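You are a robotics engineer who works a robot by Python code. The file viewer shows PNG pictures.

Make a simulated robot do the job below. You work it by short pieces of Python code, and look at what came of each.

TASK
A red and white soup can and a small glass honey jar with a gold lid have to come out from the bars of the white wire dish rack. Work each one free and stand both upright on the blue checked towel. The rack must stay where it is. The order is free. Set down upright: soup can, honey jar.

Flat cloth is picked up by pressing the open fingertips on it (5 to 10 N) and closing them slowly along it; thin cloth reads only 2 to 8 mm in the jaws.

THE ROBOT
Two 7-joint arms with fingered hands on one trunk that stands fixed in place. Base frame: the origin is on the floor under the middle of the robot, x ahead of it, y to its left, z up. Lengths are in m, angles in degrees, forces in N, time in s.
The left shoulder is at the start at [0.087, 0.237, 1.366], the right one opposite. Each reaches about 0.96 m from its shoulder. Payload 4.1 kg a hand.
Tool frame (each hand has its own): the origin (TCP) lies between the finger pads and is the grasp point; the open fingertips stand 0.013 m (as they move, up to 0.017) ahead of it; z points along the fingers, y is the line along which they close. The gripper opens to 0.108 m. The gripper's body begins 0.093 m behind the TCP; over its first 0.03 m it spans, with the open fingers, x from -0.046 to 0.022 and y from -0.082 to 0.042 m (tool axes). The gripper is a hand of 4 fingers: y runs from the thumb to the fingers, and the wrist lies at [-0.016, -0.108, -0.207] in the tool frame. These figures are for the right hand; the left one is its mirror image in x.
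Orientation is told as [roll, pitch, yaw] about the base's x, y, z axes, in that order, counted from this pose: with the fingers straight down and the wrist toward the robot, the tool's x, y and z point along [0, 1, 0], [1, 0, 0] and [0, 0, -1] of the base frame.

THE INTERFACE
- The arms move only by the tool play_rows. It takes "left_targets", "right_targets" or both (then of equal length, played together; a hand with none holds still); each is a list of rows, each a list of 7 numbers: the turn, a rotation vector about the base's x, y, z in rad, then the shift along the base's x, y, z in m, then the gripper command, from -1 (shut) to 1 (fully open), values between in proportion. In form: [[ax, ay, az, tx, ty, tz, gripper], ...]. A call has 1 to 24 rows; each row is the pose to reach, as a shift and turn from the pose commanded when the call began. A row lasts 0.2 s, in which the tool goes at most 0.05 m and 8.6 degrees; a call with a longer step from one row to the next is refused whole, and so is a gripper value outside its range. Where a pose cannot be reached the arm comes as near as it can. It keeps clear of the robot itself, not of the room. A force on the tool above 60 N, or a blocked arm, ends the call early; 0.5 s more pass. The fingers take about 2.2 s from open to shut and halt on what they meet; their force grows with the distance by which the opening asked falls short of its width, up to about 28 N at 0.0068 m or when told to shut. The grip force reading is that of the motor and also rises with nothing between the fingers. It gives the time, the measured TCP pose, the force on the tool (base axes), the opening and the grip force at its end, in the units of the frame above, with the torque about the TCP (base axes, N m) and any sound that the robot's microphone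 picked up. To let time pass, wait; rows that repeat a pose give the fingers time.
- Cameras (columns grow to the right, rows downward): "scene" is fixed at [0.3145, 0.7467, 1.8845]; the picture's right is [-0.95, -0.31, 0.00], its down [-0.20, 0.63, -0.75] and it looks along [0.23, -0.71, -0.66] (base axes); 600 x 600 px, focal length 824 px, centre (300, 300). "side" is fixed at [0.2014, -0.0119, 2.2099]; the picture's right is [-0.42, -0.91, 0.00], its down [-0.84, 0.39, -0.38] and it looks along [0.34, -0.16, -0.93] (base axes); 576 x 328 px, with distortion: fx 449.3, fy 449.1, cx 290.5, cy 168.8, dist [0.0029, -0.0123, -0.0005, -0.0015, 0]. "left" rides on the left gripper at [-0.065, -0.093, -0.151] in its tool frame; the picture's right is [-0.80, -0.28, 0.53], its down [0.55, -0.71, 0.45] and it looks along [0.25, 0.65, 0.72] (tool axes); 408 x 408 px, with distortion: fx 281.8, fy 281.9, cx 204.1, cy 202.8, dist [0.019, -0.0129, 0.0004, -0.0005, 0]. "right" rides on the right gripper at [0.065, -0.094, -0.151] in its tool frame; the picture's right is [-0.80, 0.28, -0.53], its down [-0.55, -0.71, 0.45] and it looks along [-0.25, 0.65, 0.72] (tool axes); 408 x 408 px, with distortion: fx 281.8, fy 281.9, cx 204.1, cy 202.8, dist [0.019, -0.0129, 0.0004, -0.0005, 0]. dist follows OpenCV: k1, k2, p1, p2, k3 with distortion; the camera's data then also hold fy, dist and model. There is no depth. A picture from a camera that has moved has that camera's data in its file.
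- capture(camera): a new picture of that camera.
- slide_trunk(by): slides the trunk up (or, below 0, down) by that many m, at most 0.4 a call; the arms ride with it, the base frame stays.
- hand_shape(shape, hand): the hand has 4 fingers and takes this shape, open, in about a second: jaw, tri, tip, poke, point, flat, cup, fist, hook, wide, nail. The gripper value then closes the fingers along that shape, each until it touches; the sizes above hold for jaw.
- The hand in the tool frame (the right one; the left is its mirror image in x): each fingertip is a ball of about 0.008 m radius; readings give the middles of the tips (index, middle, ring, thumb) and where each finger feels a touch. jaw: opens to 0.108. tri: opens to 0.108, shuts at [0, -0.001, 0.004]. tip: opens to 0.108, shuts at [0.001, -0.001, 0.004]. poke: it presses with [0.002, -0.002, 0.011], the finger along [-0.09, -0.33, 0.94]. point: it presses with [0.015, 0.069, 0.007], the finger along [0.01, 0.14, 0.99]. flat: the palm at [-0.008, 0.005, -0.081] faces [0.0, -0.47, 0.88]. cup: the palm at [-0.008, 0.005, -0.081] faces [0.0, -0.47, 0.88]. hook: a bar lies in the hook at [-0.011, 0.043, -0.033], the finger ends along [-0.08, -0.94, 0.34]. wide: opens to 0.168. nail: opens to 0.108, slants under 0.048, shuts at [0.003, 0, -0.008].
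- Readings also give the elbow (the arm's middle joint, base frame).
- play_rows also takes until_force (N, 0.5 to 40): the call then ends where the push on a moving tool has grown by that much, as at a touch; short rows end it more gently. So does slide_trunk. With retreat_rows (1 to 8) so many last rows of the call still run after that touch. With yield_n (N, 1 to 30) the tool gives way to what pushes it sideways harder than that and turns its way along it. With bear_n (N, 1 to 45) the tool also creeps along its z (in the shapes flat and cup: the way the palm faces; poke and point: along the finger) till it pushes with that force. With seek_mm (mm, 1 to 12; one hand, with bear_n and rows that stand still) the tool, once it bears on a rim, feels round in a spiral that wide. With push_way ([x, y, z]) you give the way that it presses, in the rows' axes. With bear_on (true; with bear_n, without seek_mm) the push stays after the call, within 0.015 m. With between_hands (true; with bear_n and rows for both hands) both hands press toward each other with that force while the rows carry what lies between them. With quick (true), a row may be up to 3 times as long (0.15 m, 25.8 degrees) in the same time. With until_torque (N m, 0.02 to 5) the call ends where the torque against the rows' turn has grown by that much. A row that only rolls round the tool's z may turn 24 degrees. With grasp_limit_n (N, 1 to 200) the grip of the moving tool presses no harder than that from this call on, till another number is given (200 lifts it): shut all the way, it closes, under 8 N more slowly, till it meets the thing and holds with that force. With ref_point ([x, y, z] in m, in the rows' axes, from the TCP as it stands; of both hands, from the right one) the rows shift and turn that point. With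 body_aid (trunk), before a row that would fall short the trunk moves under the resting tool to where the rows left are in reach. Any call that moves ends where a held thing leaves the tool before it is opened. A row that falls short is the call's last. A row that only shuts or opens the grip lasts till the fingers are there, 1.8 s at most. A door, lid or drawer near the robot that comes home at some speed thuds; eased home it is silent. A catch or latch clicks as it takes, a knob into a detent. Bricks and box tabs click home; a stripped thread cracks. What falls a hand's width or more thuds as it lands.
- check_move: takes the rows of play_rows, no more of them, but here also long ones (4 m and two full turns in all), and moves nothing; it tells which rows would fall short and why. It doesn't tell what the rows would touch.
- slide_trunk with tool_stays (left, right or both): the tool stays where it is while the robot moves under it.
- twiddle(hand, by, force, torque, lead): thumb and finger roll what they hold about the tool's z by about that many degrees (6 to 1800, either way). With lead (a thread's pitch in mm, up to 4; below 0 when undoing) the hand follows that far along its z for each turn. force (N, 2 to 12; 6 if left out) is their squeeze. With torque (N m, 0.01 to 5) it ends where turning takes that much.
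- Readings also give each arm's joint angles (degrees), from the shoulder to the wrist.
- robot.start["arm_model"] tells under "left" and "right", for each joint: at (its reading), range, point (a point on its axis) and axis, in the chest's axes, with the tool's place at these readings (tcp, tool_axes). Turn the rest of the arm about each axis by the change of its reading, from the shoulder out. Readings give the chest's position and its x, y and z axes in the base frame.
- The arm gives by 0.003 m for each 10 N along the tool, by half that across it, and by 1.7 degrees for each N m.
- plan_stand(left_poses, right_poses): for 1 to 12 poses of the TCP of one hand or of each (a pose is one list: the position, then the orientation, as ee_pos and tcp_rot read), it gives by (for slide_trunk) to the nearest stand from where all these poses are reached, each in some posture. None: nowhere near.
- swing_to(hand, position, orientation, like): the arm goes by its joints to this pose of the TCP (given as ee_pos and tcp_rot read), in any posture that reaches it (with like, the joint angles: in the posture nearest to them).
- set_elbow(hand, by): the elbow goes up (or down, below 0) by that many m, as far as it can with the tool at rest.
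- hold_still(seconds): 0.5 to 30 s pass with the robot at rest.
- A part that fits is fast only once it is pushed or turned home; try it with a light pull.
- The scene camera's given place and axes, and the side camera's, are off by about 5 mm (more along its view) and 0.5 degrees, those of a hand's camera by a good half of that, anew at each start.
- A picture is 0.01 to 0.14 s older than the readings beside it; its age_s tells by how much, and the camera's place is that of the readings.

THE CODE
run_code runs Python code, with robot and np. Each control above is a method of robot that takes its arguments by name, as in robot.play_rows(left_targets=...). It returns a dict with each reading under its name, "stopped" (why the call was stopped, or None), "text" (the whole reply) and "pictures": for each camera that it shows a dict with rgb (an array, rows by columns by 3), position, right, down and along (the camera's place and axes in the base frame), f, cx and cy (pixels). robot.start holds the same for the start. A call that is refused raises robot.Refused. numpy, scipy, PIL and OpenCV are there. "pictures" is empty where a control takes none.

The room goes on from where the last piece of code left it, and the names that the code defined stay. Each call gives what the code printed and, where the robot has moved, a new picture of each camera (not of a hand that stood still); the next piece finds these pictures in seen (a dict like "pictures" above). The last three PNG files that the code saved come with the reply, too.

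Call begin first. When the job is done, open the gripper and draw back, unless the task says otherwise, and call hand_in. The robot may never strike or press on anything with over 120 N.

Request:
begin()

```text
The code runs in /workdir/runs/start0.
clock: 0.0
left_ee_pos: [0.6749, 0.1781, 1.1866]
left_tcp_rot: [0.0, 0.0, -0.1]
left_wrist_force: [-0.2, 0.1, 0.0]
left_ft_torque: [0.0, 0.01, -0.01]
left_grip_width: 0.1078
left_gripper_force: 0.1
left_shape: jaw
left_fingertips: [[-0.0096, 0.0607, 0.0039], [0.0099, 0.0618, 0.004], [0.0278, 0.0622, 0.0004], [0.0068, -0.0614, 0.0022]]
left_joint angles: [51.8, 40.0, -34.8, 115.1, 38.3, -101.4, 56.7]
left_elbow: [0.3837, 0.4196, 1.2107]
right_ee_pos: [0.5531, -0.3877, 1.135]
right_tcp_rot: [0.1, 0.0, 0.0]
right_wrist_force: [-0.1, -0.3, 1.2]
right_ft_torque: [0.0, -0.01, -0.02]
right_grip_width: 0.1075
right_gripper_force: 0.0
right_shape: jaw
right_fingertips: [[0.009, 0.0615, 0.004], [-0.0103, 0.0618, 0.0039], [-0.0279, 0.0623, 0.0003], [-0.0071, -0.0613, 0.0022]]
right_joint angles: [16.6, 50.7, -1.9, 131.7, 43.4, -97.4, 36.3]
right_elbow: [0.1997, -0.5269, 1.1385]
trunk travel left (down, up): [-0.865, 0.075]
chest position: [0.005, -0.0006, 1.3583]
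chest axes: [[1.0, 0.0004, -0.0038], [-0.0004, 1.0, 0.0007], [0.0038, -0.0007, 1.0]]
at 0 s; pictures: scene, right, left, side
```

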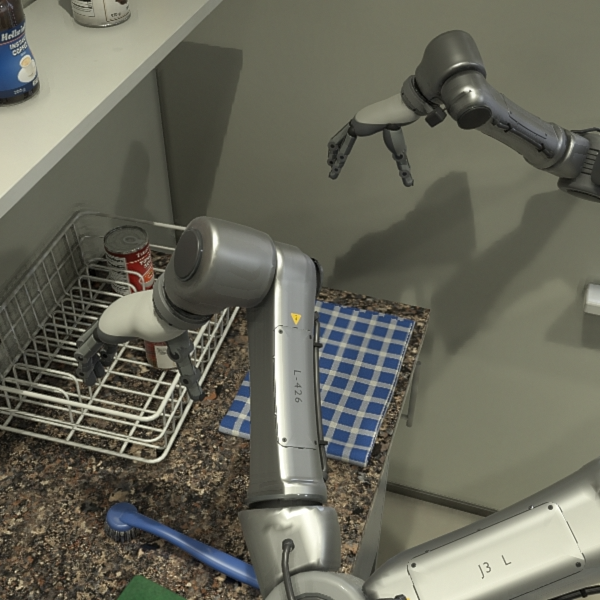

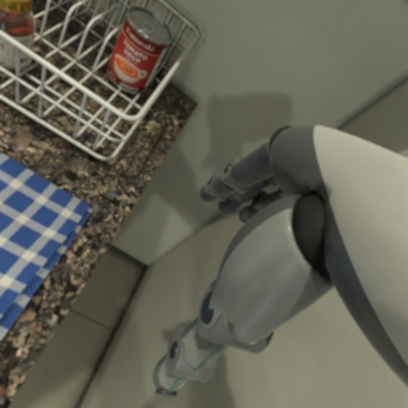

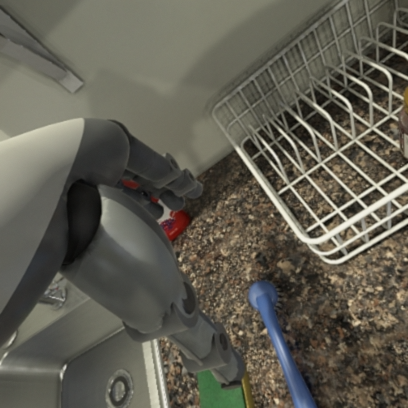

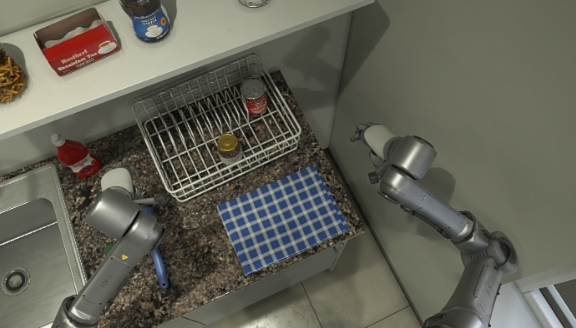

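```python
from PIL import Image
import cv2, json
P=robot.start['pictures']
for k,v in P.items():
    print(k,{a:(b if a!='rgb' else b.shape) for a,b in v.items()})
print(robot.start.keys())
print(robot.start['arm_model'])
def crop(p,box,s,name):
    im=Image.fromarray(p['rgb']).crop(box)
    im=im.resize((int(im.width*s),int(im.height*s)),Image.BICUBIC); im.save(name)
crop(P['side'],(120,40,370,290),4,'a.png')
crop(P['scene'],(0,190,280,480),3.5,'b.png')
crop(P['right'],(0,0,220,220),4,'c.png')
```

```text
scene {'position': array([0.3145, 0.7467, 1.8845]), 'right': array([-0.9518, -0.3067,  0.    ]), 'down': array([-0.2031,  0.6304, -0.7492]), 'along': array([ 0.2298, -0.7131, -0.6623]), 'f': 824.2, 'cx': 300.0, 'cy': 300.0, 'age_s': 0.055, 'rgb': (600, 600, 3)}
right {'position': array([ 0.4602, -0.3227,  1.2861]), 'right': array([ 0.2832, -0.7981,  0.5319]), 'down': array([-0.7062, -0.5488, -0.4473]), 'along': array([ 0.6489, -0.2489, -0.719 ]), 'f': 281.8, 'cx': 204.1, 'cy': 202.8, 'fy': 281.9, 'dist': array([ 0.019 , -0.0129,  0.0004, -0.0005,  0.    ]), 'model': 'radial', 'age_s': 0.044, 'rgb': (408, 408, 3)}
left {'position': array([0.581 , 0.1103, 1.3385]), 'right': array([-0.2829, -0.7976, -0.5328]), 'down': array([-0.7055,  0.5494, -0.4477]), 'along': array([ 0.6498,  0.2492, -0.7181]), 'f': 281.8, 'cx': 204.1, 'cy': 202.8, 'fy': 281.9, 'dist': array([ 0.019 , -0.0129,  0.0004, -0.0005,  0.    ]), 'model': 'radial', 'age_s': 0.031, 'rgb': (408, 408, 3)}
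side {'position': array([ 0.2014, -0.0119,  2.2099]), 'right': array([-0.4164, -0.9092,  0.    ]), 'down': array([-0.8418,  0.3855, -0.3779]), 'along': array([ 0.3436, -0.1574, -0.9258]), 'f': 449.3, 'cx': 290.5, 'cy': 168.8, 'fy': 449.1, 'dist': array([ 0.0029, -0.0123, -0.0005, -0.0015,  0.    ]), 'model': 'radial', 'age_s': 0.038, 'rgb': (328, 576, 3)}
dict_keys(['stopped', 'text', 'clock', 'left_ee_pos', 'left_tcp_rot', 'left_wrist_force', 'left_ft_torque', 'left_grip_width', 'left_gripper_force', 'left_shape', 'left_fingertips', 'left_joint angles', 'left_elbow', 'right_ee_pos', 'right_tcp_rot', 'right_wrist_force', 'right_ft_torque', 'right_grip_width', 'right_gripper_force', 'right_shape', 'right_fingertips', 'right_joint angles', 'right_elbow', 'trunk travel left (down, up)', 'chest position', 'chest axes', 'pictures', 'arm_model'])
{'left': {'at': [51.8, 39.97, -34.76, 115.12, 38.3, -101.38, 56.73], 'range': [[-66.0, 170.0], [-23.0, 147.0], [-147.0, 147.0], [2.0, 144.0], [-164.0, 164.0], [-115.0, 115.0], [-172.0, 172.0]], 'point': [[0.0648, 0.1667, 0.0004], [0.0819, 0.2378, 0.0084], [0.1653, 0.2996, -0.0408], [0.3814, 0.4233, -0.1449], [0.4437, 0.3434, -0.1015], [0.5561, 0.1953, 0.0402], [0.5895, 0.1952, -0.0035]], 'axis': [[0.0011, -0.9556, -0.2948], [0.6155, -0.2317, 0.7533], [-0.7262, -0.5381, 0.4279], [-0.0994, -0.5336, -0.8399], [-0.3077, 0.8192, -0.4841], [-0.6645, -0.5491, -0.5069], [-0.6069, 0.0007, 0.7948]], 'slides': [False, False, False, False, False, False, False], 'tcp': [0.6657, 0.1789, -0.1661], 'tool_axes': [[-0.0001, 1.0, -0.001], [1.0, 0.0001, 0.0064], [0.0064, -0.001, -1.0]]}, 'right': {'at': [16.64, 50.66, -1.9, 131.68, 43.42, -97.36, 36.28], 'range': [[-66.0, 170.0], [-23.0, 147.0], [-147.0, 147.0], [2.0, 144.0], [-164.0, 164.0], [-115.0, 115.0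], [-172.0, 172.0]], 'point': [[0.0648, -0.1647, 0.0007], [0.0711, -0.238, 0.0016], [0.0987, -0.3257, -0.0672], [0.1937, -0.527, -0.2198], [0.2785, -0.4807, -0.1667], [0.4344, -0.4015, -0.0115], [0.4678, -0.4016, -0.0552]], 'axis': [[-0.0011, -0.9551, 0.2962], [-0.9571, -0.0848, -0.2771], [0.2411, -0.7635, -0.5991], [-0.1289, -0.6371, 0.76], [0.558, 0.5869, 0.5867], [0.4698, -0.8062, 0.3597], [0.607, -0.0009, -0.7947]], 'slides': [False, False, False, False, False, False, False], 'tcp': [0.544, -0.3855, -0.2178], 'tool_axes': [[0.0006, 1.0, -0.0007], [1.0, -0.0006, 0.0065], [0.0065, -0.0007, -1.0]]}}
at 0 s; pictures: a.png, b.png, c.png
```

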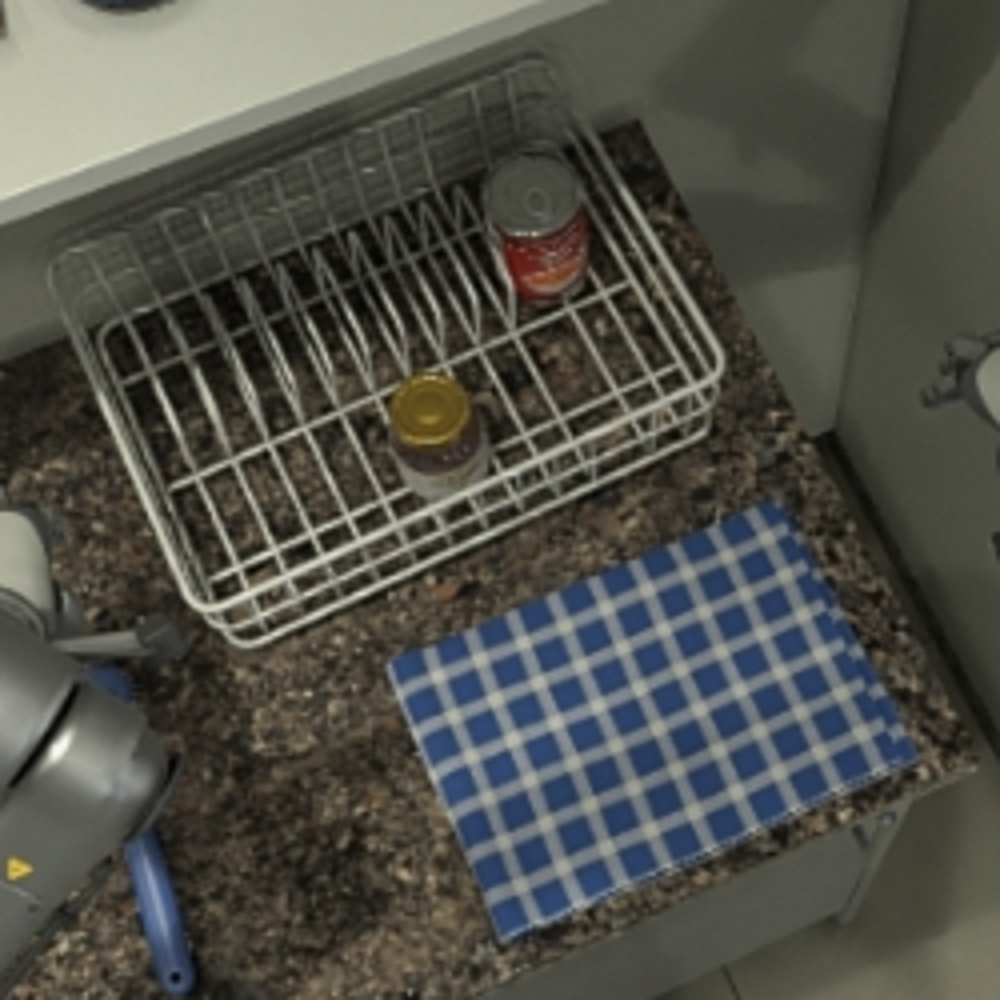

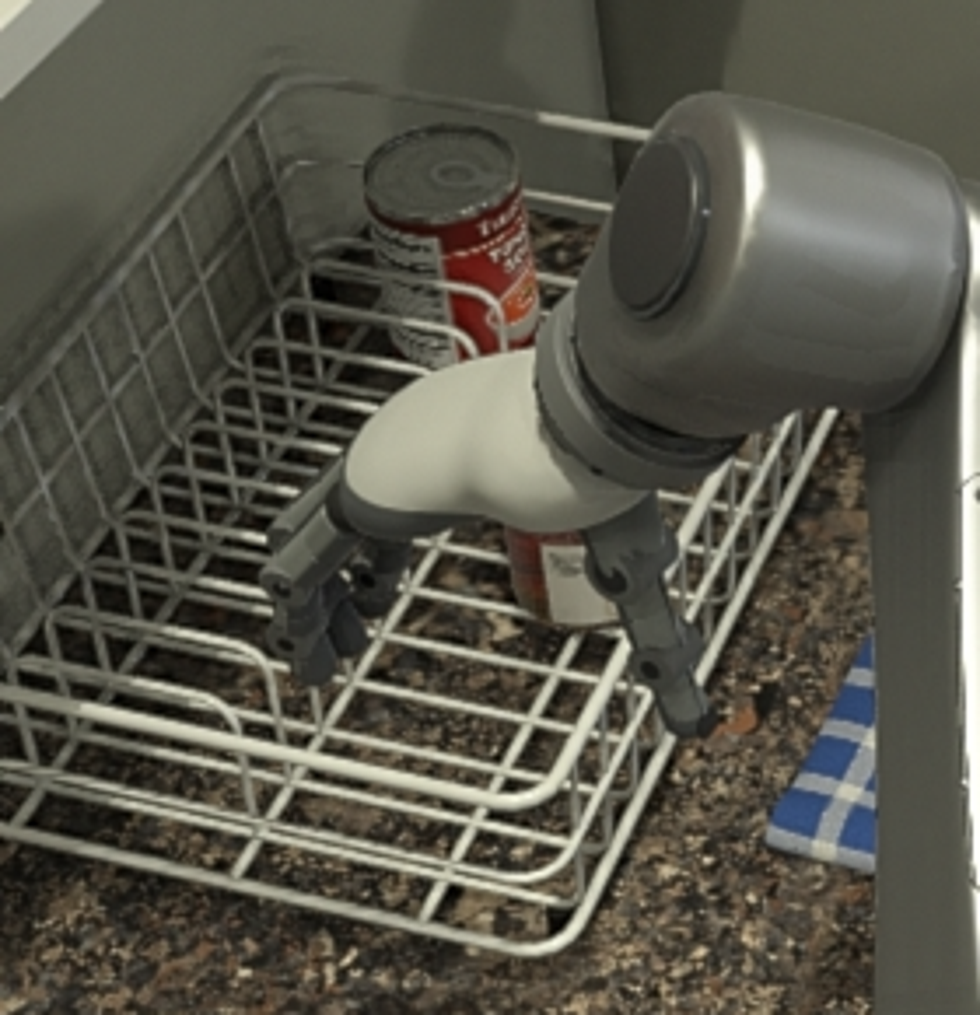

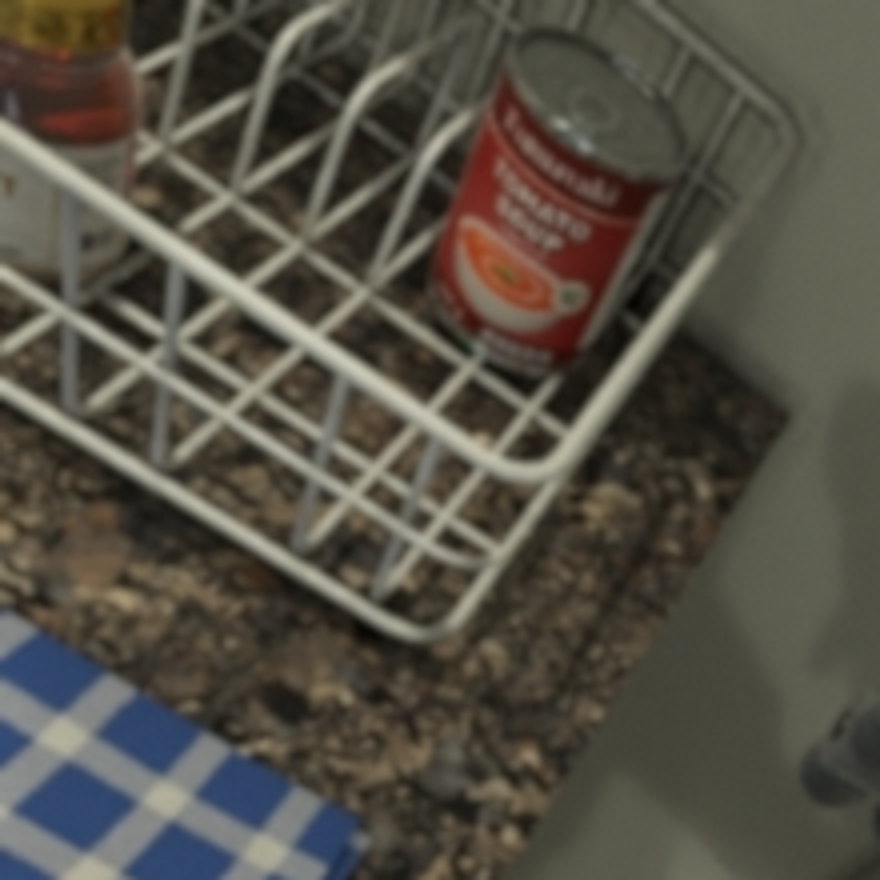

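```python
from scipy.spatial.transform import Rotation as Rot
def KD(p):
    K=np.array([[p['f'],0,p['cx']],[0,p.get('fy',p['f']),p['cy']],[0,0,1.]])
    d=np.array(p.get('dist',np.zeros(5)),float)
    return K,d
def Rc(p): return np.array([p['right'],p['down'],p['along']],float)
def ray(p,uv):
    K,d=KD(p)
    x=cv2.undistortPoints(np.array([[uv]],float),K,d)[0,0]
    v=Rc(p).T@np.array([x[0],x[1],1.]); return np.array(p['position'],float),v/np.linalg.norm(v)
def proj(p,X):
    K,d=KD(p); X=np.atleast_2d(X).astype(float)
    Y=(X-np.array(p['position']))@Rc(p).T
    return cv2.projectPoints(Y,np.zeros(3),np.zeros(3),K,d)[0][:,0]
def tri(*obs):
    A=np.zeros((3,3));b=np.zeros(3);rs=[]
    for p,uv in obs:
        o,v=ray(p,uv);M=np.eye(3)-np.outer(v,v);A+=M;b+=M@o;rs.append((o,M))
    X=np.linalg.solve(A,b)
    return X.round(4),[round(float(np.linalg.norm(M@(X-o))),4) for o,M in rs]
def onz(p,uv,z):
    o,v=ray(p,uv);return (o+v*(z-o[2])/v[2]).round(4)
S=lambda x,y:(P['side'],(120+x/4-.5,40+y/4-.5))
C=lambda x,y:(P['scene'],(x/3.5-.5,190+y/3.5-.5))
Rr=lambda x,y:(P['right'],(x/4-.5,y/4-.5))
print('can top',tri(S(534,192),C(441,173),Rr(597,105)))
print('towel near-left(far x)',tri(S(390,662),C(768,843)))
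print('towel far right',tri(S(775,500),Rr(365,828)))
print('towel near left',tri(S(505,940),(P['scene'],(366,465))))
print('towel near right',tri(S(918,760),(P['scene'],(415,321))))
print('rack FL top',tri(S(203,607),C(530,800)))
print('rack FL bot',tri(S(245,645),C(555,948)))
print('rack FR top',tri(S(720,372),Rr(540,472)))
print('rack FR bot',tri(S(708,432),Rr(430,635)))
print('rack BR top',tri(S(545,55),Rr(795,135),C(280,80)))
print('counter corner',tri(S(640,120),Rr(790,410)))
```

```text
can top (array([ 0.9267, -0.2139,  1.0436]), [0.0051, 0.0052, 0.0041])
towel near-left(far x) (array([0.674 , 0.0185, 0.9083]), [0.0044, 0.0044])
towel far right (array([ 0.6592, -0.2987,  0.9319]), [0.0003, 0.0003])
towel near left (array([0.4445, 0.0182, 0.9155]), [0.0046, 0.0046])
towel near right (array([ 0.4404, -0.3102,  0.9099]), [0.0054, 0.0054])
rack FL top (array([0.7219, 0.1194, 1.0318]), [0.0052, 0.0052])
rack FL bot (array([0.7265, 0.1121, 0.9287]), [0.0064, 0.0064])
rack FR top (array([ 0.7282, -0.2829,  1.0429]), [0.0017, 0.0017])
rack FR bot (array([ 0.7297, -0.2753,  0.9454]), [0.0024, 0.0024])
rack BR top (array([ 1.0483, -0.2729,  1.0321]), [0.0061, 0.0032, 0.0052])
counter corner (array([ 1.0228, -0.3455,  0.9268]), [0.0022, 0.0022])
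at 0 s; pictures: none, as the robot has not moved
```

```python
crop(P['side'],(0,0,400,160),3,'a.png')
crop(P['scene'],(0,0,300,300),3.5,'b.png')
crop(P['left'],(200,0,408,300),3.5,'c.png')
```

```text
at 0 s; pictures: a.png, b.png, c.png
```

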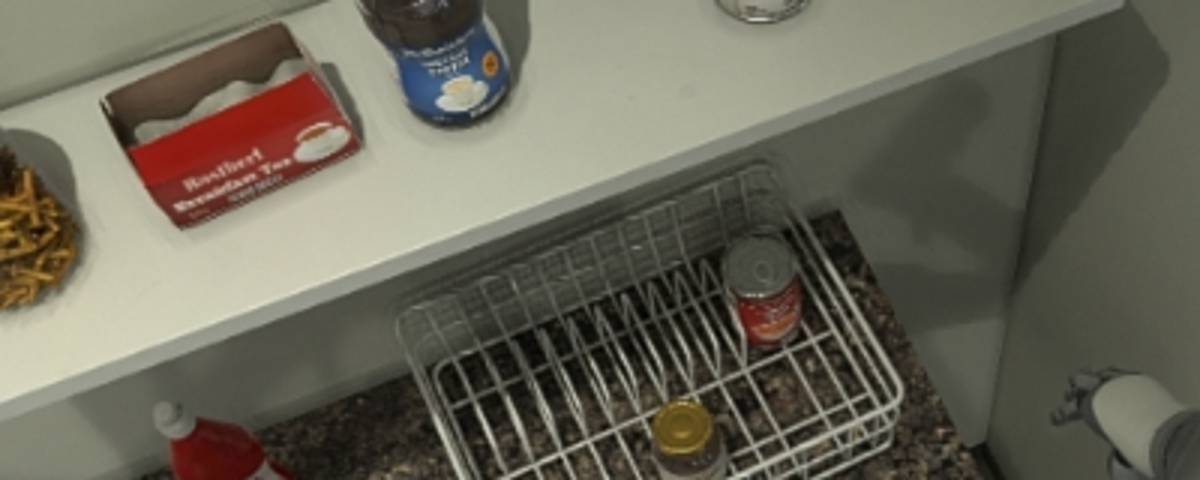

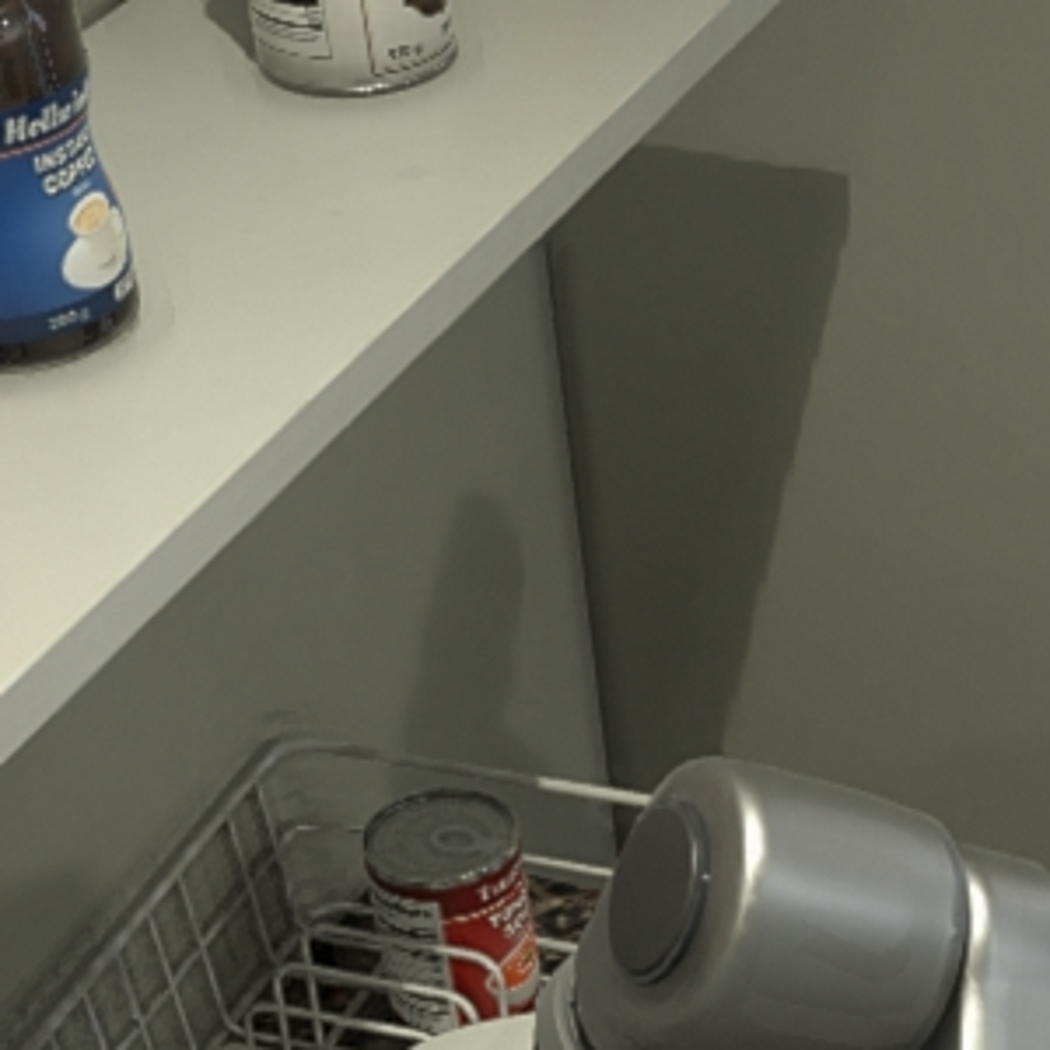

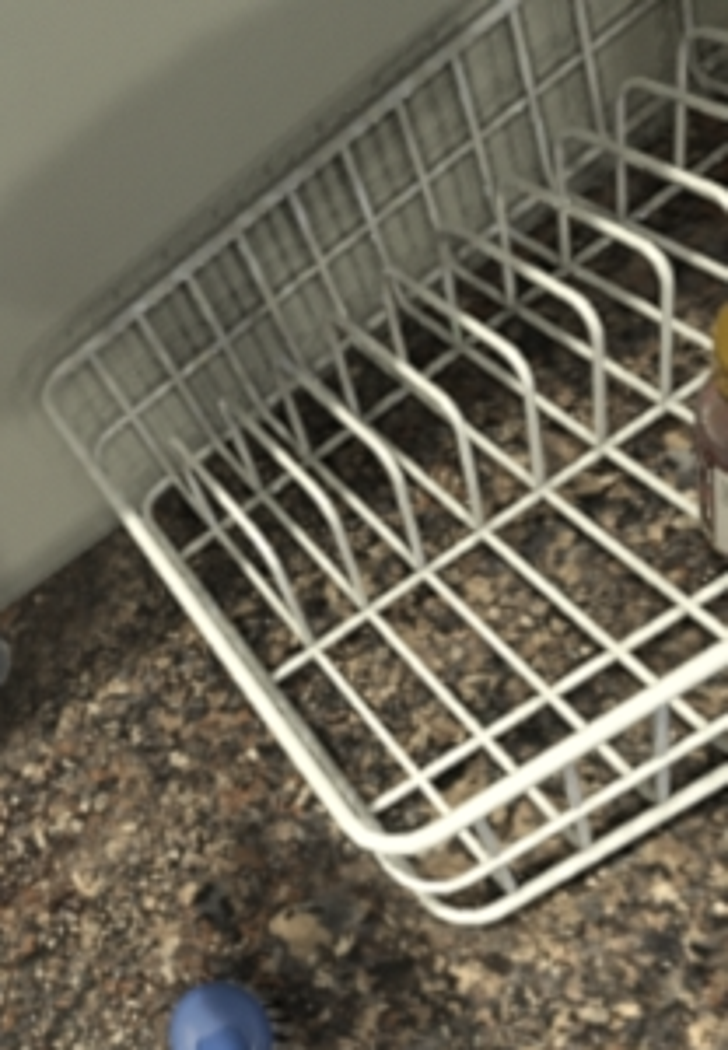

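```python
def plane(p,a,b):
    o,v=ray(p,a);o,w=ray(p,b);n=np.cross(v,w);n/=np.linalg.norm(n);return n,n@o
n1,d1=plane(P['side'],(0-.5,422/3-.5),(1120/3-.5,8/3-.5))
n2,d2=plane(P['scene'],(0,765/3.5-.5),(780/3.5-.5,0))
for y in (-0.4,-0.2,0,0.3):
    print('shelf low edge',np.linalg.solve(np.array([n1,n2,[0,1,0]]),[d1,d2,y]))
print('can on shelf', tri((P['side'],(763/3,22/3)),(P['scene'],(385/3.5,93/3.5))))
for z in (1.0,1.02,1.04): print('jar top',onz(*S(431,408),z))
L=lambda x,y:(P['left'],(200+x/3.5-.5,y/3.5-.5))
print('rack FL top',tri(S(203,607),C(530,800),L(385,845)))
print('rack FL bot',tri(S(245,645),C(555,948),L(470,918)))
print('rack BL top',tri(S(55,262),L(48,395)))
print('wall corner floor', onz(P['side'],(328,148),0), onz(P['right'],(147,265),0))
```

```text
shelf low edge [ 0.78630209 -0.4         1.41704174]
shelf low edge [ 0.78495575 -0.2         1.41915609]
shelf low edge [0.7836094  0.         1.42127044]
shelf low edge [0.78158987 0.3        1.42444196]
can on shelf (array([ 0.9067, -0.2402,  1.401 ]), [0.0075, 0.0075])
jar top [ 0.8089 -0.0828  1.    ]
jar top [ 0.7988 -0.0817  1.02  ]
jar top [ 0.7888 -0.0805  1.04  ]
rack FL top (array([0.7221, 0.1189, 1.0313]), [0.0052, 0.0052, 0.0006])
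rack FL bot (array([0.7268, 0.111 , 0.9274]), [0.0062, 0.0067, 0.0016])
rack BL top (array([1.0182, 0.132 , 1.0395]), [0.0023, 0.0023])
wall corner floor [ 1.0477 -0.623   0.    ] [ 1.0666 -0.6124  0.    ]
at 0 s; pictures: none, as the robot has not moved
```

```python
R0=np.array([[0,1,0],[1,0,0],[0,0,-1.]])
ST=dict(robot.start)
GR={'left':1.0,'right':1.0}
def RE(rpy): return Rot.from_euler('xyz',rpy,degrees=True)
def Rt(rpy): return RE(rpy).as_matrix()@R0
def upd(r):
    ST.update({k:v for k,v in r.items() if k!='pictures'}); return r
def show(r,h):
    print('t',r.get('clock'),'stop',r['stopped'],'pos',r[h+'_ee_pos'],'rot',r[h+'_tcp_rot'],'F',r[h+'_wrist_force'],'T',r[h+'_ft_torque'],'w',r[h+'_grip_width'],'gf',r[h+'_gripper_force'])
def mkrows(h,pos=None,rpy=None,grip=None,step=0.03,astep=5,hold=0):
    p0=np.array(ST[h+'_ee_pos'],float);r0=RE(ST[h+'_tcp_rot'])
    d=np.zeros(3) if pos is None else np.array(pos,float)-p0
    rv=np.zeros(3) if rpy is None else (RE(rpy)*r0.inv()).as_rotvec()
    g=GR[h] if grip is None else grip
    n=int(max(1,np.ceil(np.linalg.norm(d)/step),np.ceil(np.degrees(np.linalg.norm(rv))/astep)))
    rows=[list(rv*(i+1)/n)+list(d*(i+1)/n)+[g] for i in range(n)]
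    return rows+[rows[-1]]*hold
def go(h,pos=None,rpy=None,grip=None,step=0.03,astep=5,hold=0,**kw):
    rows=mkrows(h,pos,rpy,grip,step,astep,hold)
    assert len(rows)<=24,len(rows)
    r=robot.play_rows(**{h+'_targets':[[float(x) for x in q] for q in rows]},**kw)
    if grip is not None: GR[h]=grip
    upd(r);show(r,h);return r
def chk(h,pos=None,rpy=None,**kw):
    rows=mkrows(h,pos,rpy,**kw)
    r=robot.check_move(**{h+'_targets':[[float(x) for x in q] for q in rows]});print(r['text'])
chk('left',[0.52,0.45,1.17]);chk('right',[0.66,-0.26,1.15])
r=go('left',[0.52,0.45,1.17])
r=go('right',[0.66,-0.26,1.15],[0,0,0])
print(r['text'])
```

```text
every row is in reach
left fingertips at the last pose, as now bent (base frame): [[0.579, 0.441, 1.167], [0.58, 0.46, 1.167], [0.58, 0.478, 1.171], [0.457, 0.457, 1.169]]
every row is in reach
right fingertips at the last pose, as now bent (base frame): [[0.719, -0.25, 1.147], [0.72, -0.269, 1.147], [0.72, -0.287, 1.151], [0.597, -0.266, 1.149]]
t 3.5 stop None pos [0.5192, 0.4513, 1.1715] rot [0.0, 0.0, -0.1] F [0.5, 0.0, 0.3] T [0.0, 0.01, -0.01] w 0.1078 gf 0.1
t 5.8 stop None pos [0.6609, -0.2618, 1.1498] rot [0.1, 0.0, 0.0] F [-1.0, -0.2, -0.2] T [0.02, 0.03, 0.01] w 0.1075 gf 0.2
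clock: 5.8
left_ee_pos: [0.518, 0.4516, 1.1709]
left_tcp_rot: [0.0, 0.0, -0.1]
left_wrist_force: [-0.4, -0.5, 0.0]
left_ft_torque: [0.01, 0.0, 0.01]
left_grip_width: 0.1078
left_gripper_force: 0.1
left_shape: jaw
left_fingertips: [[-0.0096, 0.0607, 0.0039], [0.0099, 0.0618, 0.004], [0.0278, 0.0622, 0.0004], [0.0068, -0.0614, 0.0022]]
left_joint angles: [6.6, 66.7, 7.9, 132.3, 57.8, -86.9, 37.1]
left_elbow: [0.1288, 0.5904, 1.2163]
right_ee_pos: [0.6609, -0.2618, 1.1498]
right_tcp_rot: [0.1, 0.0, 0.0]
right_wrist_force: [-1.0, -0.2, -0.2]
right_ft_torque: [0.02, 0.03, 0.01]
right_grip_width: 0.1075
right_gripper_force: 0.2
right_shape: jaw
right_fingertips: [[0.009, 0.0615, 0.004], [-0.0103, 0.0618, 0.0039], [-0.0279, 0.0623, 0.0003], [-0.0071, -0.0613, 0.0022]]
right_joint angles: [38.8, 39.6, -21.6, 116.7, 34.1, -100.2, 43.3]
right_elbow: [0.3305, -0.4457, 1.1527]
right joints allow a turn about the tool's z of: [30.0, -220.0]
trunk travel left (down, up): [-0.865, 0.075]
chest position: [0.0039, 0.0011, 1.3583]
chest axes: [[1.0, 0.0001, -0.0032], [-0.0001, 1.0, -0.0007], [0.0032, 0.0007, 1.0]]
at 6 s; pictures: scene, right, left, side
```

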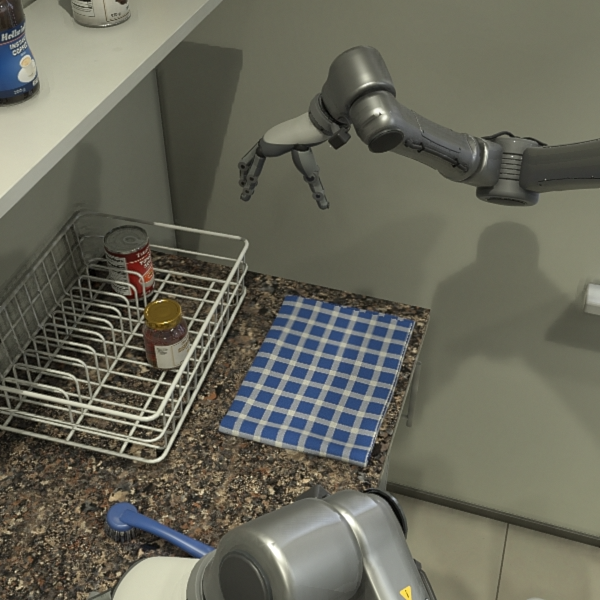

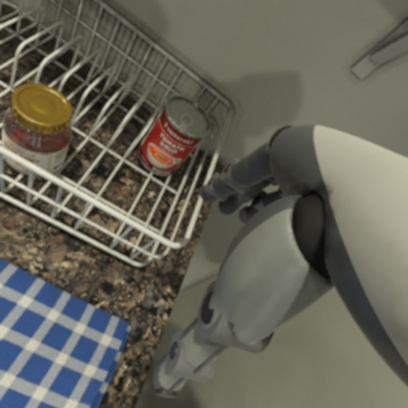

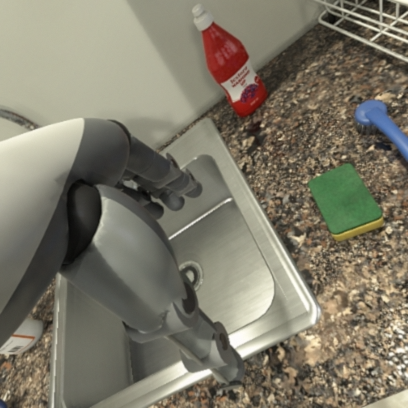

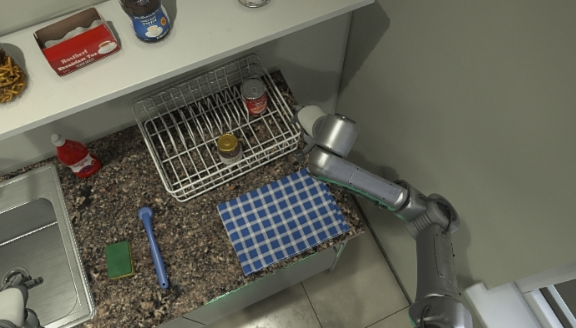

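```python
P1=dict(seen)
crop(P1['scene'],(70,200,270,400),5,'a.png')
crop(P1['right'],(0,60,250,280),4.5,'b.png')
crop(P1['side'],(190,60,310,180),8,'c.png')
```

```text
at 6 s; pictures: a.png, b.png, c.png
```

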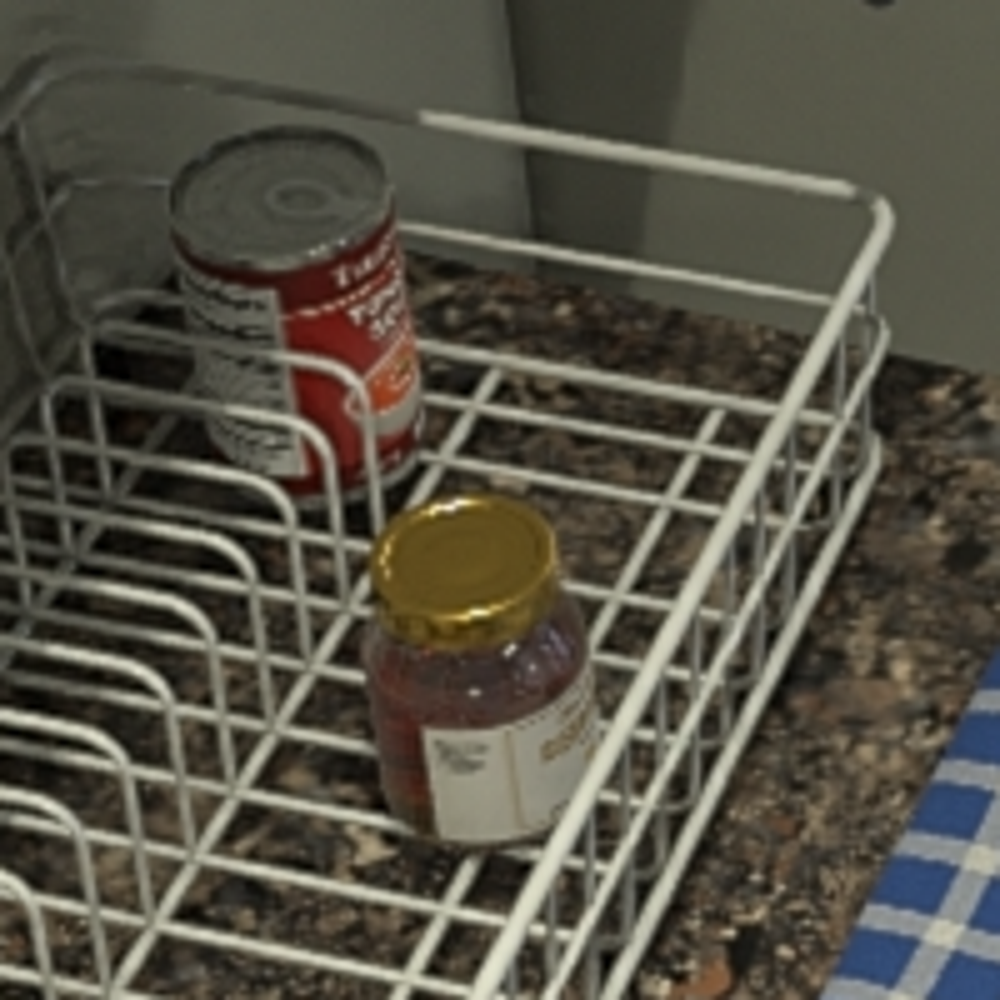

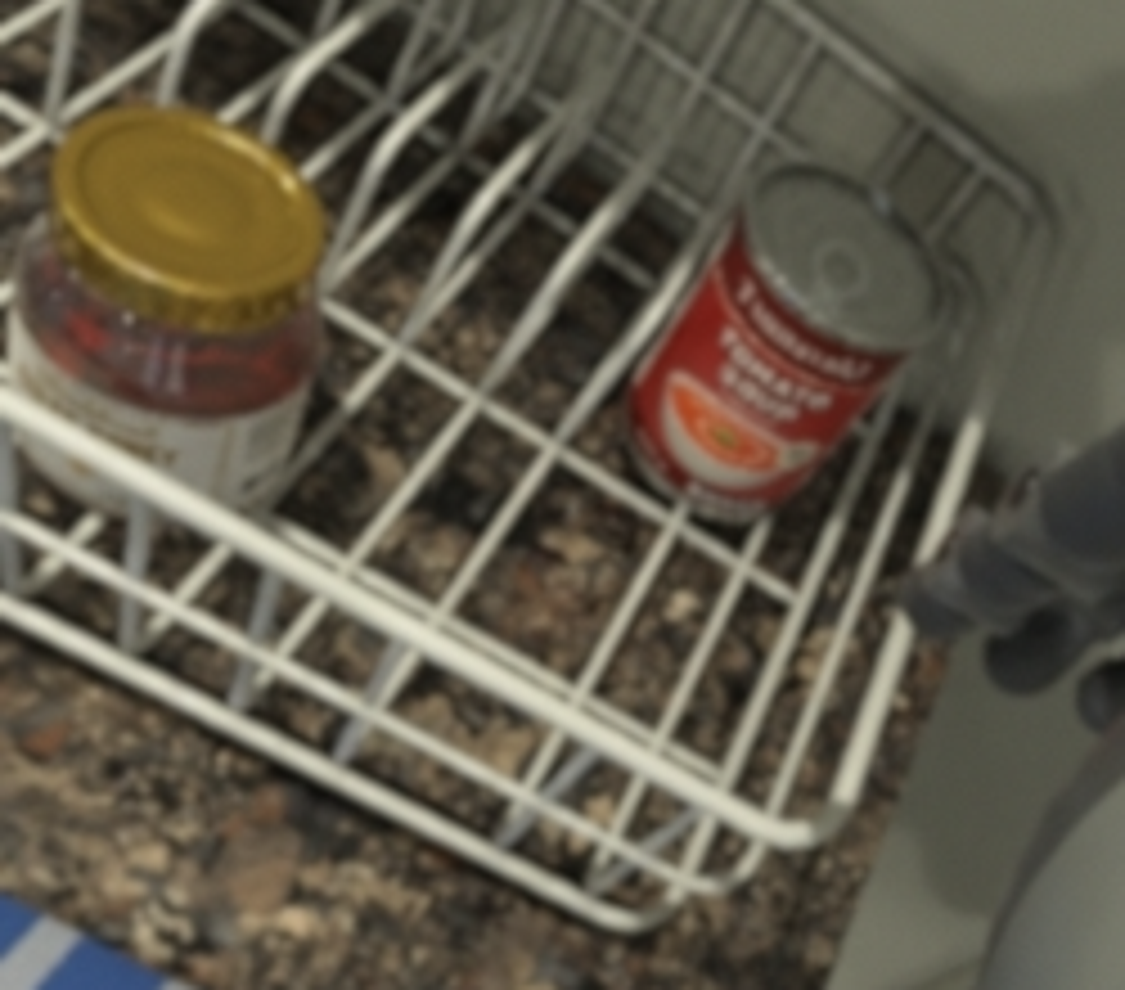

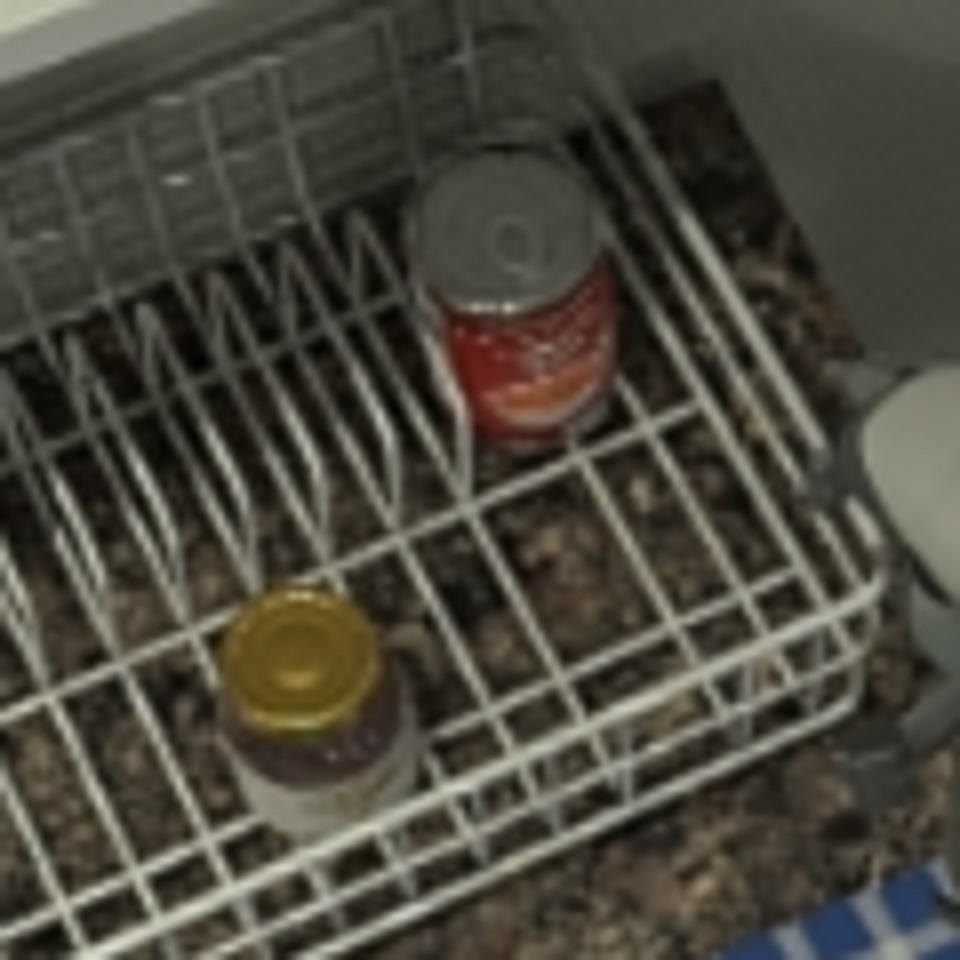

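```python
r=go('right',[0.76,-0.24,1.12],[0,0,-20],hold=2)
P2={k:robot.capture(camera=k)['pictures'][k] for k in ('right','scene','side')}; ST2=dict(ST)
crop(P2['right'],(0,0,408,408),2.6,'a.png')
r=go('right',[0.72,-0.12,1.12],[0,0,-20],hold=2)
P3={k:robot.capture(camera=k)['pictures'][k] for k in ('right','scene','side')}; ST3=dict(ST)
crop(P3['right'],(0,0,408,408),2.6,'b.png')
```

```text
t 7.5 stop None pos [0.759, -0.2396, 1.1203] rot [-0.2, -0.1, -19.9] F [-0.6, 0.5, -0.2] T [0.0, -0.02, 0.01] w 0.1075 gf 0.0
t 9.1 stop None pos [0.7197, -0.1203, 1.1202] rot [0.1, 0.1, -20.0] F [0.2, 0.6, -0.5] T [0.0, 0.01, 0.01] w 0.1075 gf 0.1
at 9 s; pictures: scene, right, side, a.png, b.png
```

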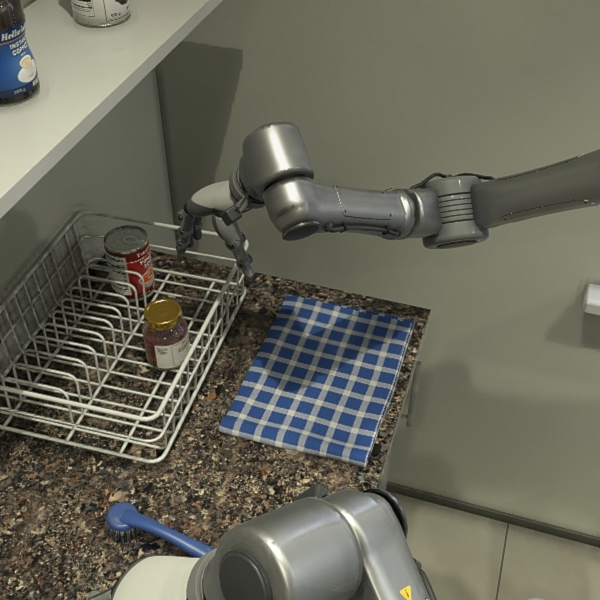

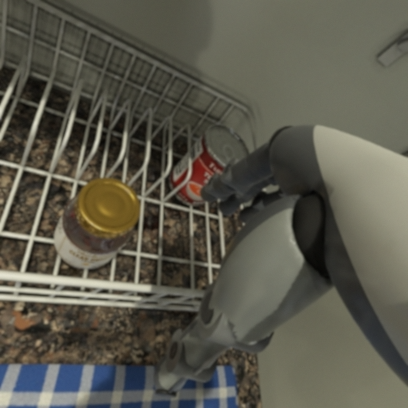

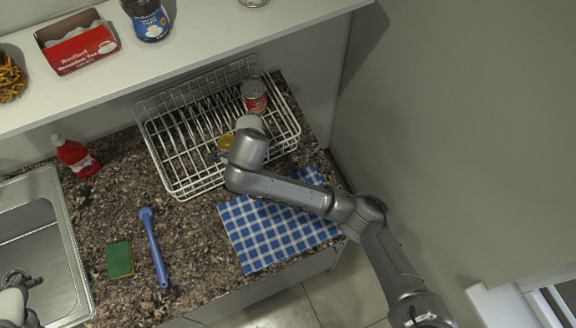

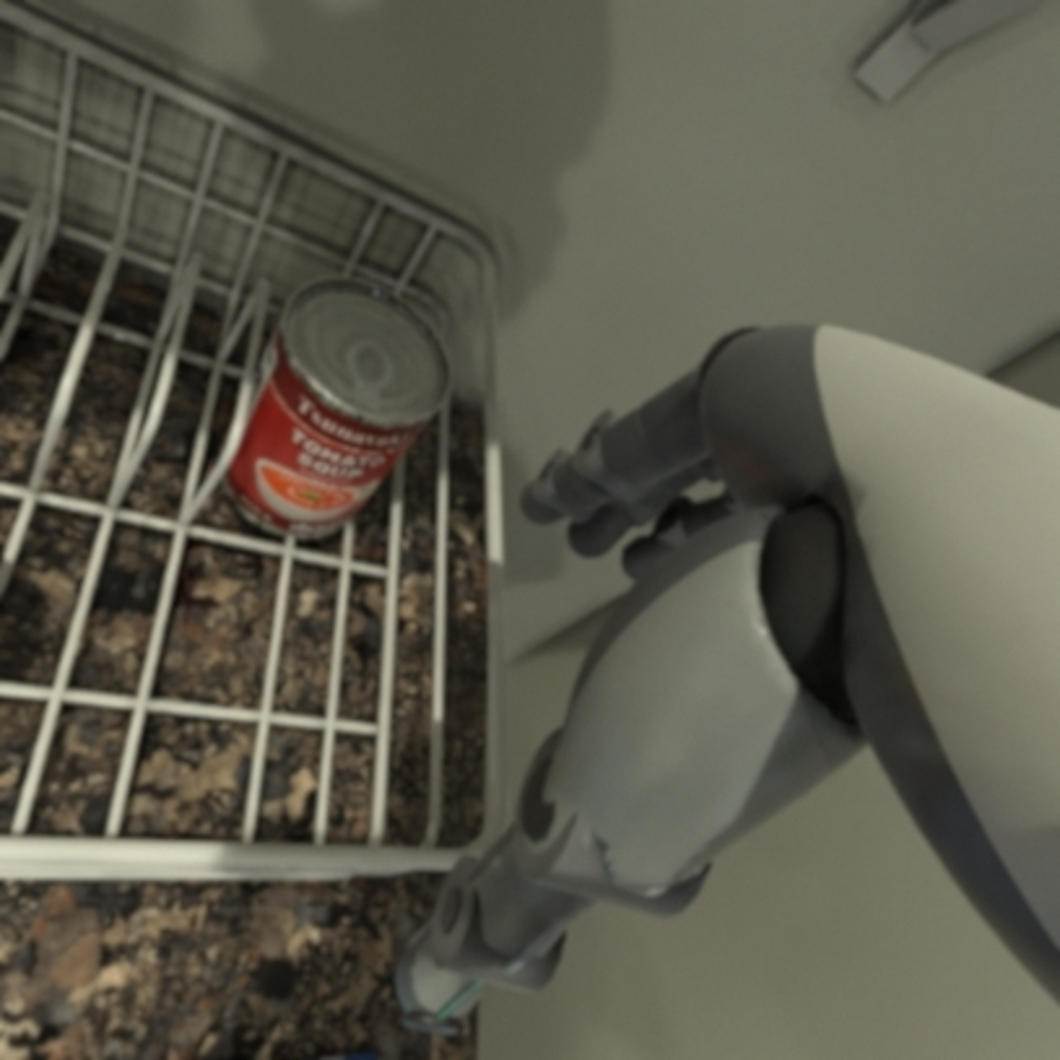

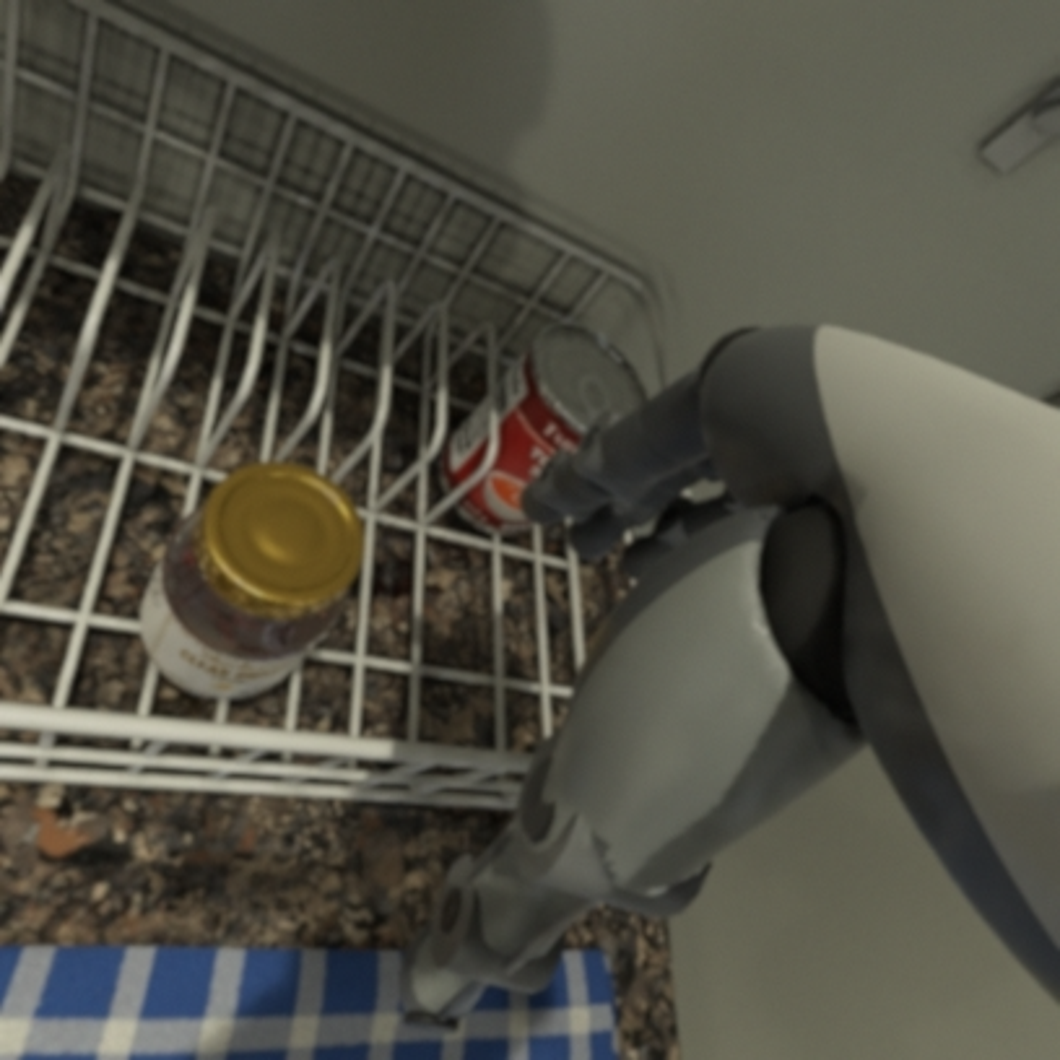

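```python
from scipy.optimize import least_squares
V={'R0':(P['right'],'h',4,(0,0)),'R1':(P1['right'],'h',4.5,(0,60)),'R2':(P2['right'],'h',2.6,(0,0)),'R3':(P3['right'],'h',2.6,(0,0)),'Sd':(P1['side'],'side',8,(190,60)),'Sc':(P1['scene'],'scene',5,(70,200)),
 'Sd0':(P['side'],'side',4,(120,40)),'Sc0':(P['scene'],'scene',3.5,(0,190)),'Sc1':(P1['scene'],'scene',1,(.5,.5))}
def px(v,xy):
    _,_,s,o=V[v];return (o[0]+xy[0]/s-.5,o[1]+xy[1]/s-.5)
OB={'A':dict(R0=(368,288),R1=(555,448),R2=(182,530),R3=(420,527),Sd=(467,507)),
'B':dict(R0=(468,368),R1=(672,523),R2=(287,549),R3=(497,546),Sd=(575,455),Sc=(432,458)),
'C':dict(R0=(530,413),R1=(742,567),R2=(345,562),R3=(539,557),Sd=(648,423),Sc=(470,403)),
'A1':dict(R0=(305,240),R1=(480,400),R2=(110,513),R3=(370,515),Sd=(397,537)),
'FA':dict(R2=(140,705),R3=(415,668)),
'FB':dict(R2=(264,717),R3=(499,683),Sd=(682,630),Sc=(668,500)),
'FC':dict(R2=(329,724),R3=(545,690),Sd=(757,592),Sc=(703,447)),
'can':dict(R0=(597,105),R1=(845,258),R2=(364,352),Sd=(507,228),Sc=(282,198)),
'jar':dict(R1=(190,203),R3=(283,533),Sd=(300,656),Sc=(465,556)),
'tFR':dict(R0=(365,828),R3=(603,952),Sd0=(775,500),Sc1=(286,295)),
'tFL':dict(Sd0=(390,662),Sc0=(768,843)),
'tNL':dict(Sd0=(505,940),Sc1=(366,465)),
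'tNR':dict(Sd0=(918,760),Sc1=(415,321)),
'rFLt':dict(Sd0=(203,607),Sc0=(530,800)),
'backC':dict(R1=(985,172),R2=(433,226),R3=(607,270)),
'backB':dict(R1=(925,122),R2=(382,200),R3=(568,251)),
}
def adj(p,e):
    q=dict(p);R=Rc(p)
    q['position']=np.array(p['position'])+R.T@e[:3]
    R2=Rot.from_rotvec(e[3:]).as_matrix()@R
    q['right'],q['down'],q['along']=R2;return q
names=list(OB)
X0=np.array([tri(*[(V[v][0],px(v,xy)) for v,xy in OB[n].items()])[0] for n in names])
def unpack(x): return {'h':x[:6],'side':x[6:12],'scene':x[12:18]},x[18:].reshape(-1,3)
def res(x):
    E,X=unpack(x);o=[]
    cams={v:adj(V[v][0],E[V[v][1]]) for v in V}
    for n,Xi in zip(names,X):
        for v,xy in OB[n].items(): o+=list((proj(cams[v],Xi)[0]-px(v,xy))/0.7)
    o+=list(E['h']/np.array([.002]*3+[.003]*3))
    for k in('side','scene'):o+=list(E[k]/np.array([.004,.004,.008]+[.007]*3))
    return np.array(o)
s=least_squares(res,np.r_[np.zeros(18),X0.ravel()],loss='soft_l1',x_scale=0.01)
E,X=unpack(s.x);print({k:v.round(4) for k,v in E.items()},np.abs(res(s.x)).max(),res(s.x).std())
for n,a,b in zip(names,X,X0):print(n,a.round(4),b)
def fix(p,k): return adj(p,E['h' if k=='right' else k])
# fingertip check in the hand camera
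p=fix(P3['right'],'right');T=Rt(ST3['right_tcp_rot']);F=np.array(ST3['right_ee_pos'])+np.array(ST3['right_fingertips'])@T.T
print((proj(p,F)+.5)*2.6,(proj(P3['right'],F)+.5)*2.6)
```

```text
{'h': array([ 0.004 , -0.0002,  0.0017, -0.0006,  0.0009, -0.0002]), 'side': array([-0.001 , -0.0005,  0.0017, -0.0017,  0.0021,  0.0009]), 'scene': array([ 0.0003,  0.0005, -0.0001,  0.0016, -0.0039,  0.0029])} 2.2124529595921314 0.6468891895795991
A [ 0.8786 -0.1694  0.937 ] [ 0.8763 -0.167   0.9364]
B [ 0.884  -0.2189  0.9331] [ 0.8833 -0.2167  0.9329]
C [ 0.885  -0.2497  0.9333] [ 0.8846 -0.248   0.9325]
A1 [ 0.8773 -0.1395  0.937 ] [ 0.875  -0.1372  0.937 ]
FA [ 0.7947 -0.1731  0.9365] [ 0.7937 -0.1693  0.9355]
FB [ 0.7978 -0.2238  0.9338] [ 0.7976 -0.2231  0.9326]
FC [ 0.7992 -0.2543  0.9333] [ 0.8005 -0.2563  0.9287]
can [ 0.9254 -0.2132  1.0434] [ 0.9252 -0.2118  1.0429]
jar [ 0.7954 -0.0772  1.0348] [ 0.7945 -0.0759  1.0357]
tFR [ 0.6713 -0.3004  0.9149] [ 0.6708 -0.2995  0.9143]
tFL [0.6714 0.0207 0.9105] [0.674  0.0185 0.9083]
tNL [0.4429 0.0203 0.9182] [0.4445 0.0182 0.9155]
tNR [ 0.439  -0.3067  0.913 ] [ 0.4404 -0.3102  0.9099]
rFLt [0.7202 0.121  1.0333] [0.7219 0.1194 1.0318]
backC [ 1.0454 -0.2421  1.0321] [ 1.046  -0.2393  1.0298]
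backB [ 1.0437 -0.212   1.0328] [ 1.0442 -0.2089  1.0305]
[[535.84745762 505.96443828]
 [585.75551853 539.71335843]
 [636.60875653 564.14964224]
 [432.40453147 973.1525334 ]] [[548.28491795 505.12610399]
 [597.53568605 538.64468142]
 [647.89492913 562.91544169]
 [452.95440372 966.56220777]]
at 9 s; pictures: none, as the robot has not moved
```

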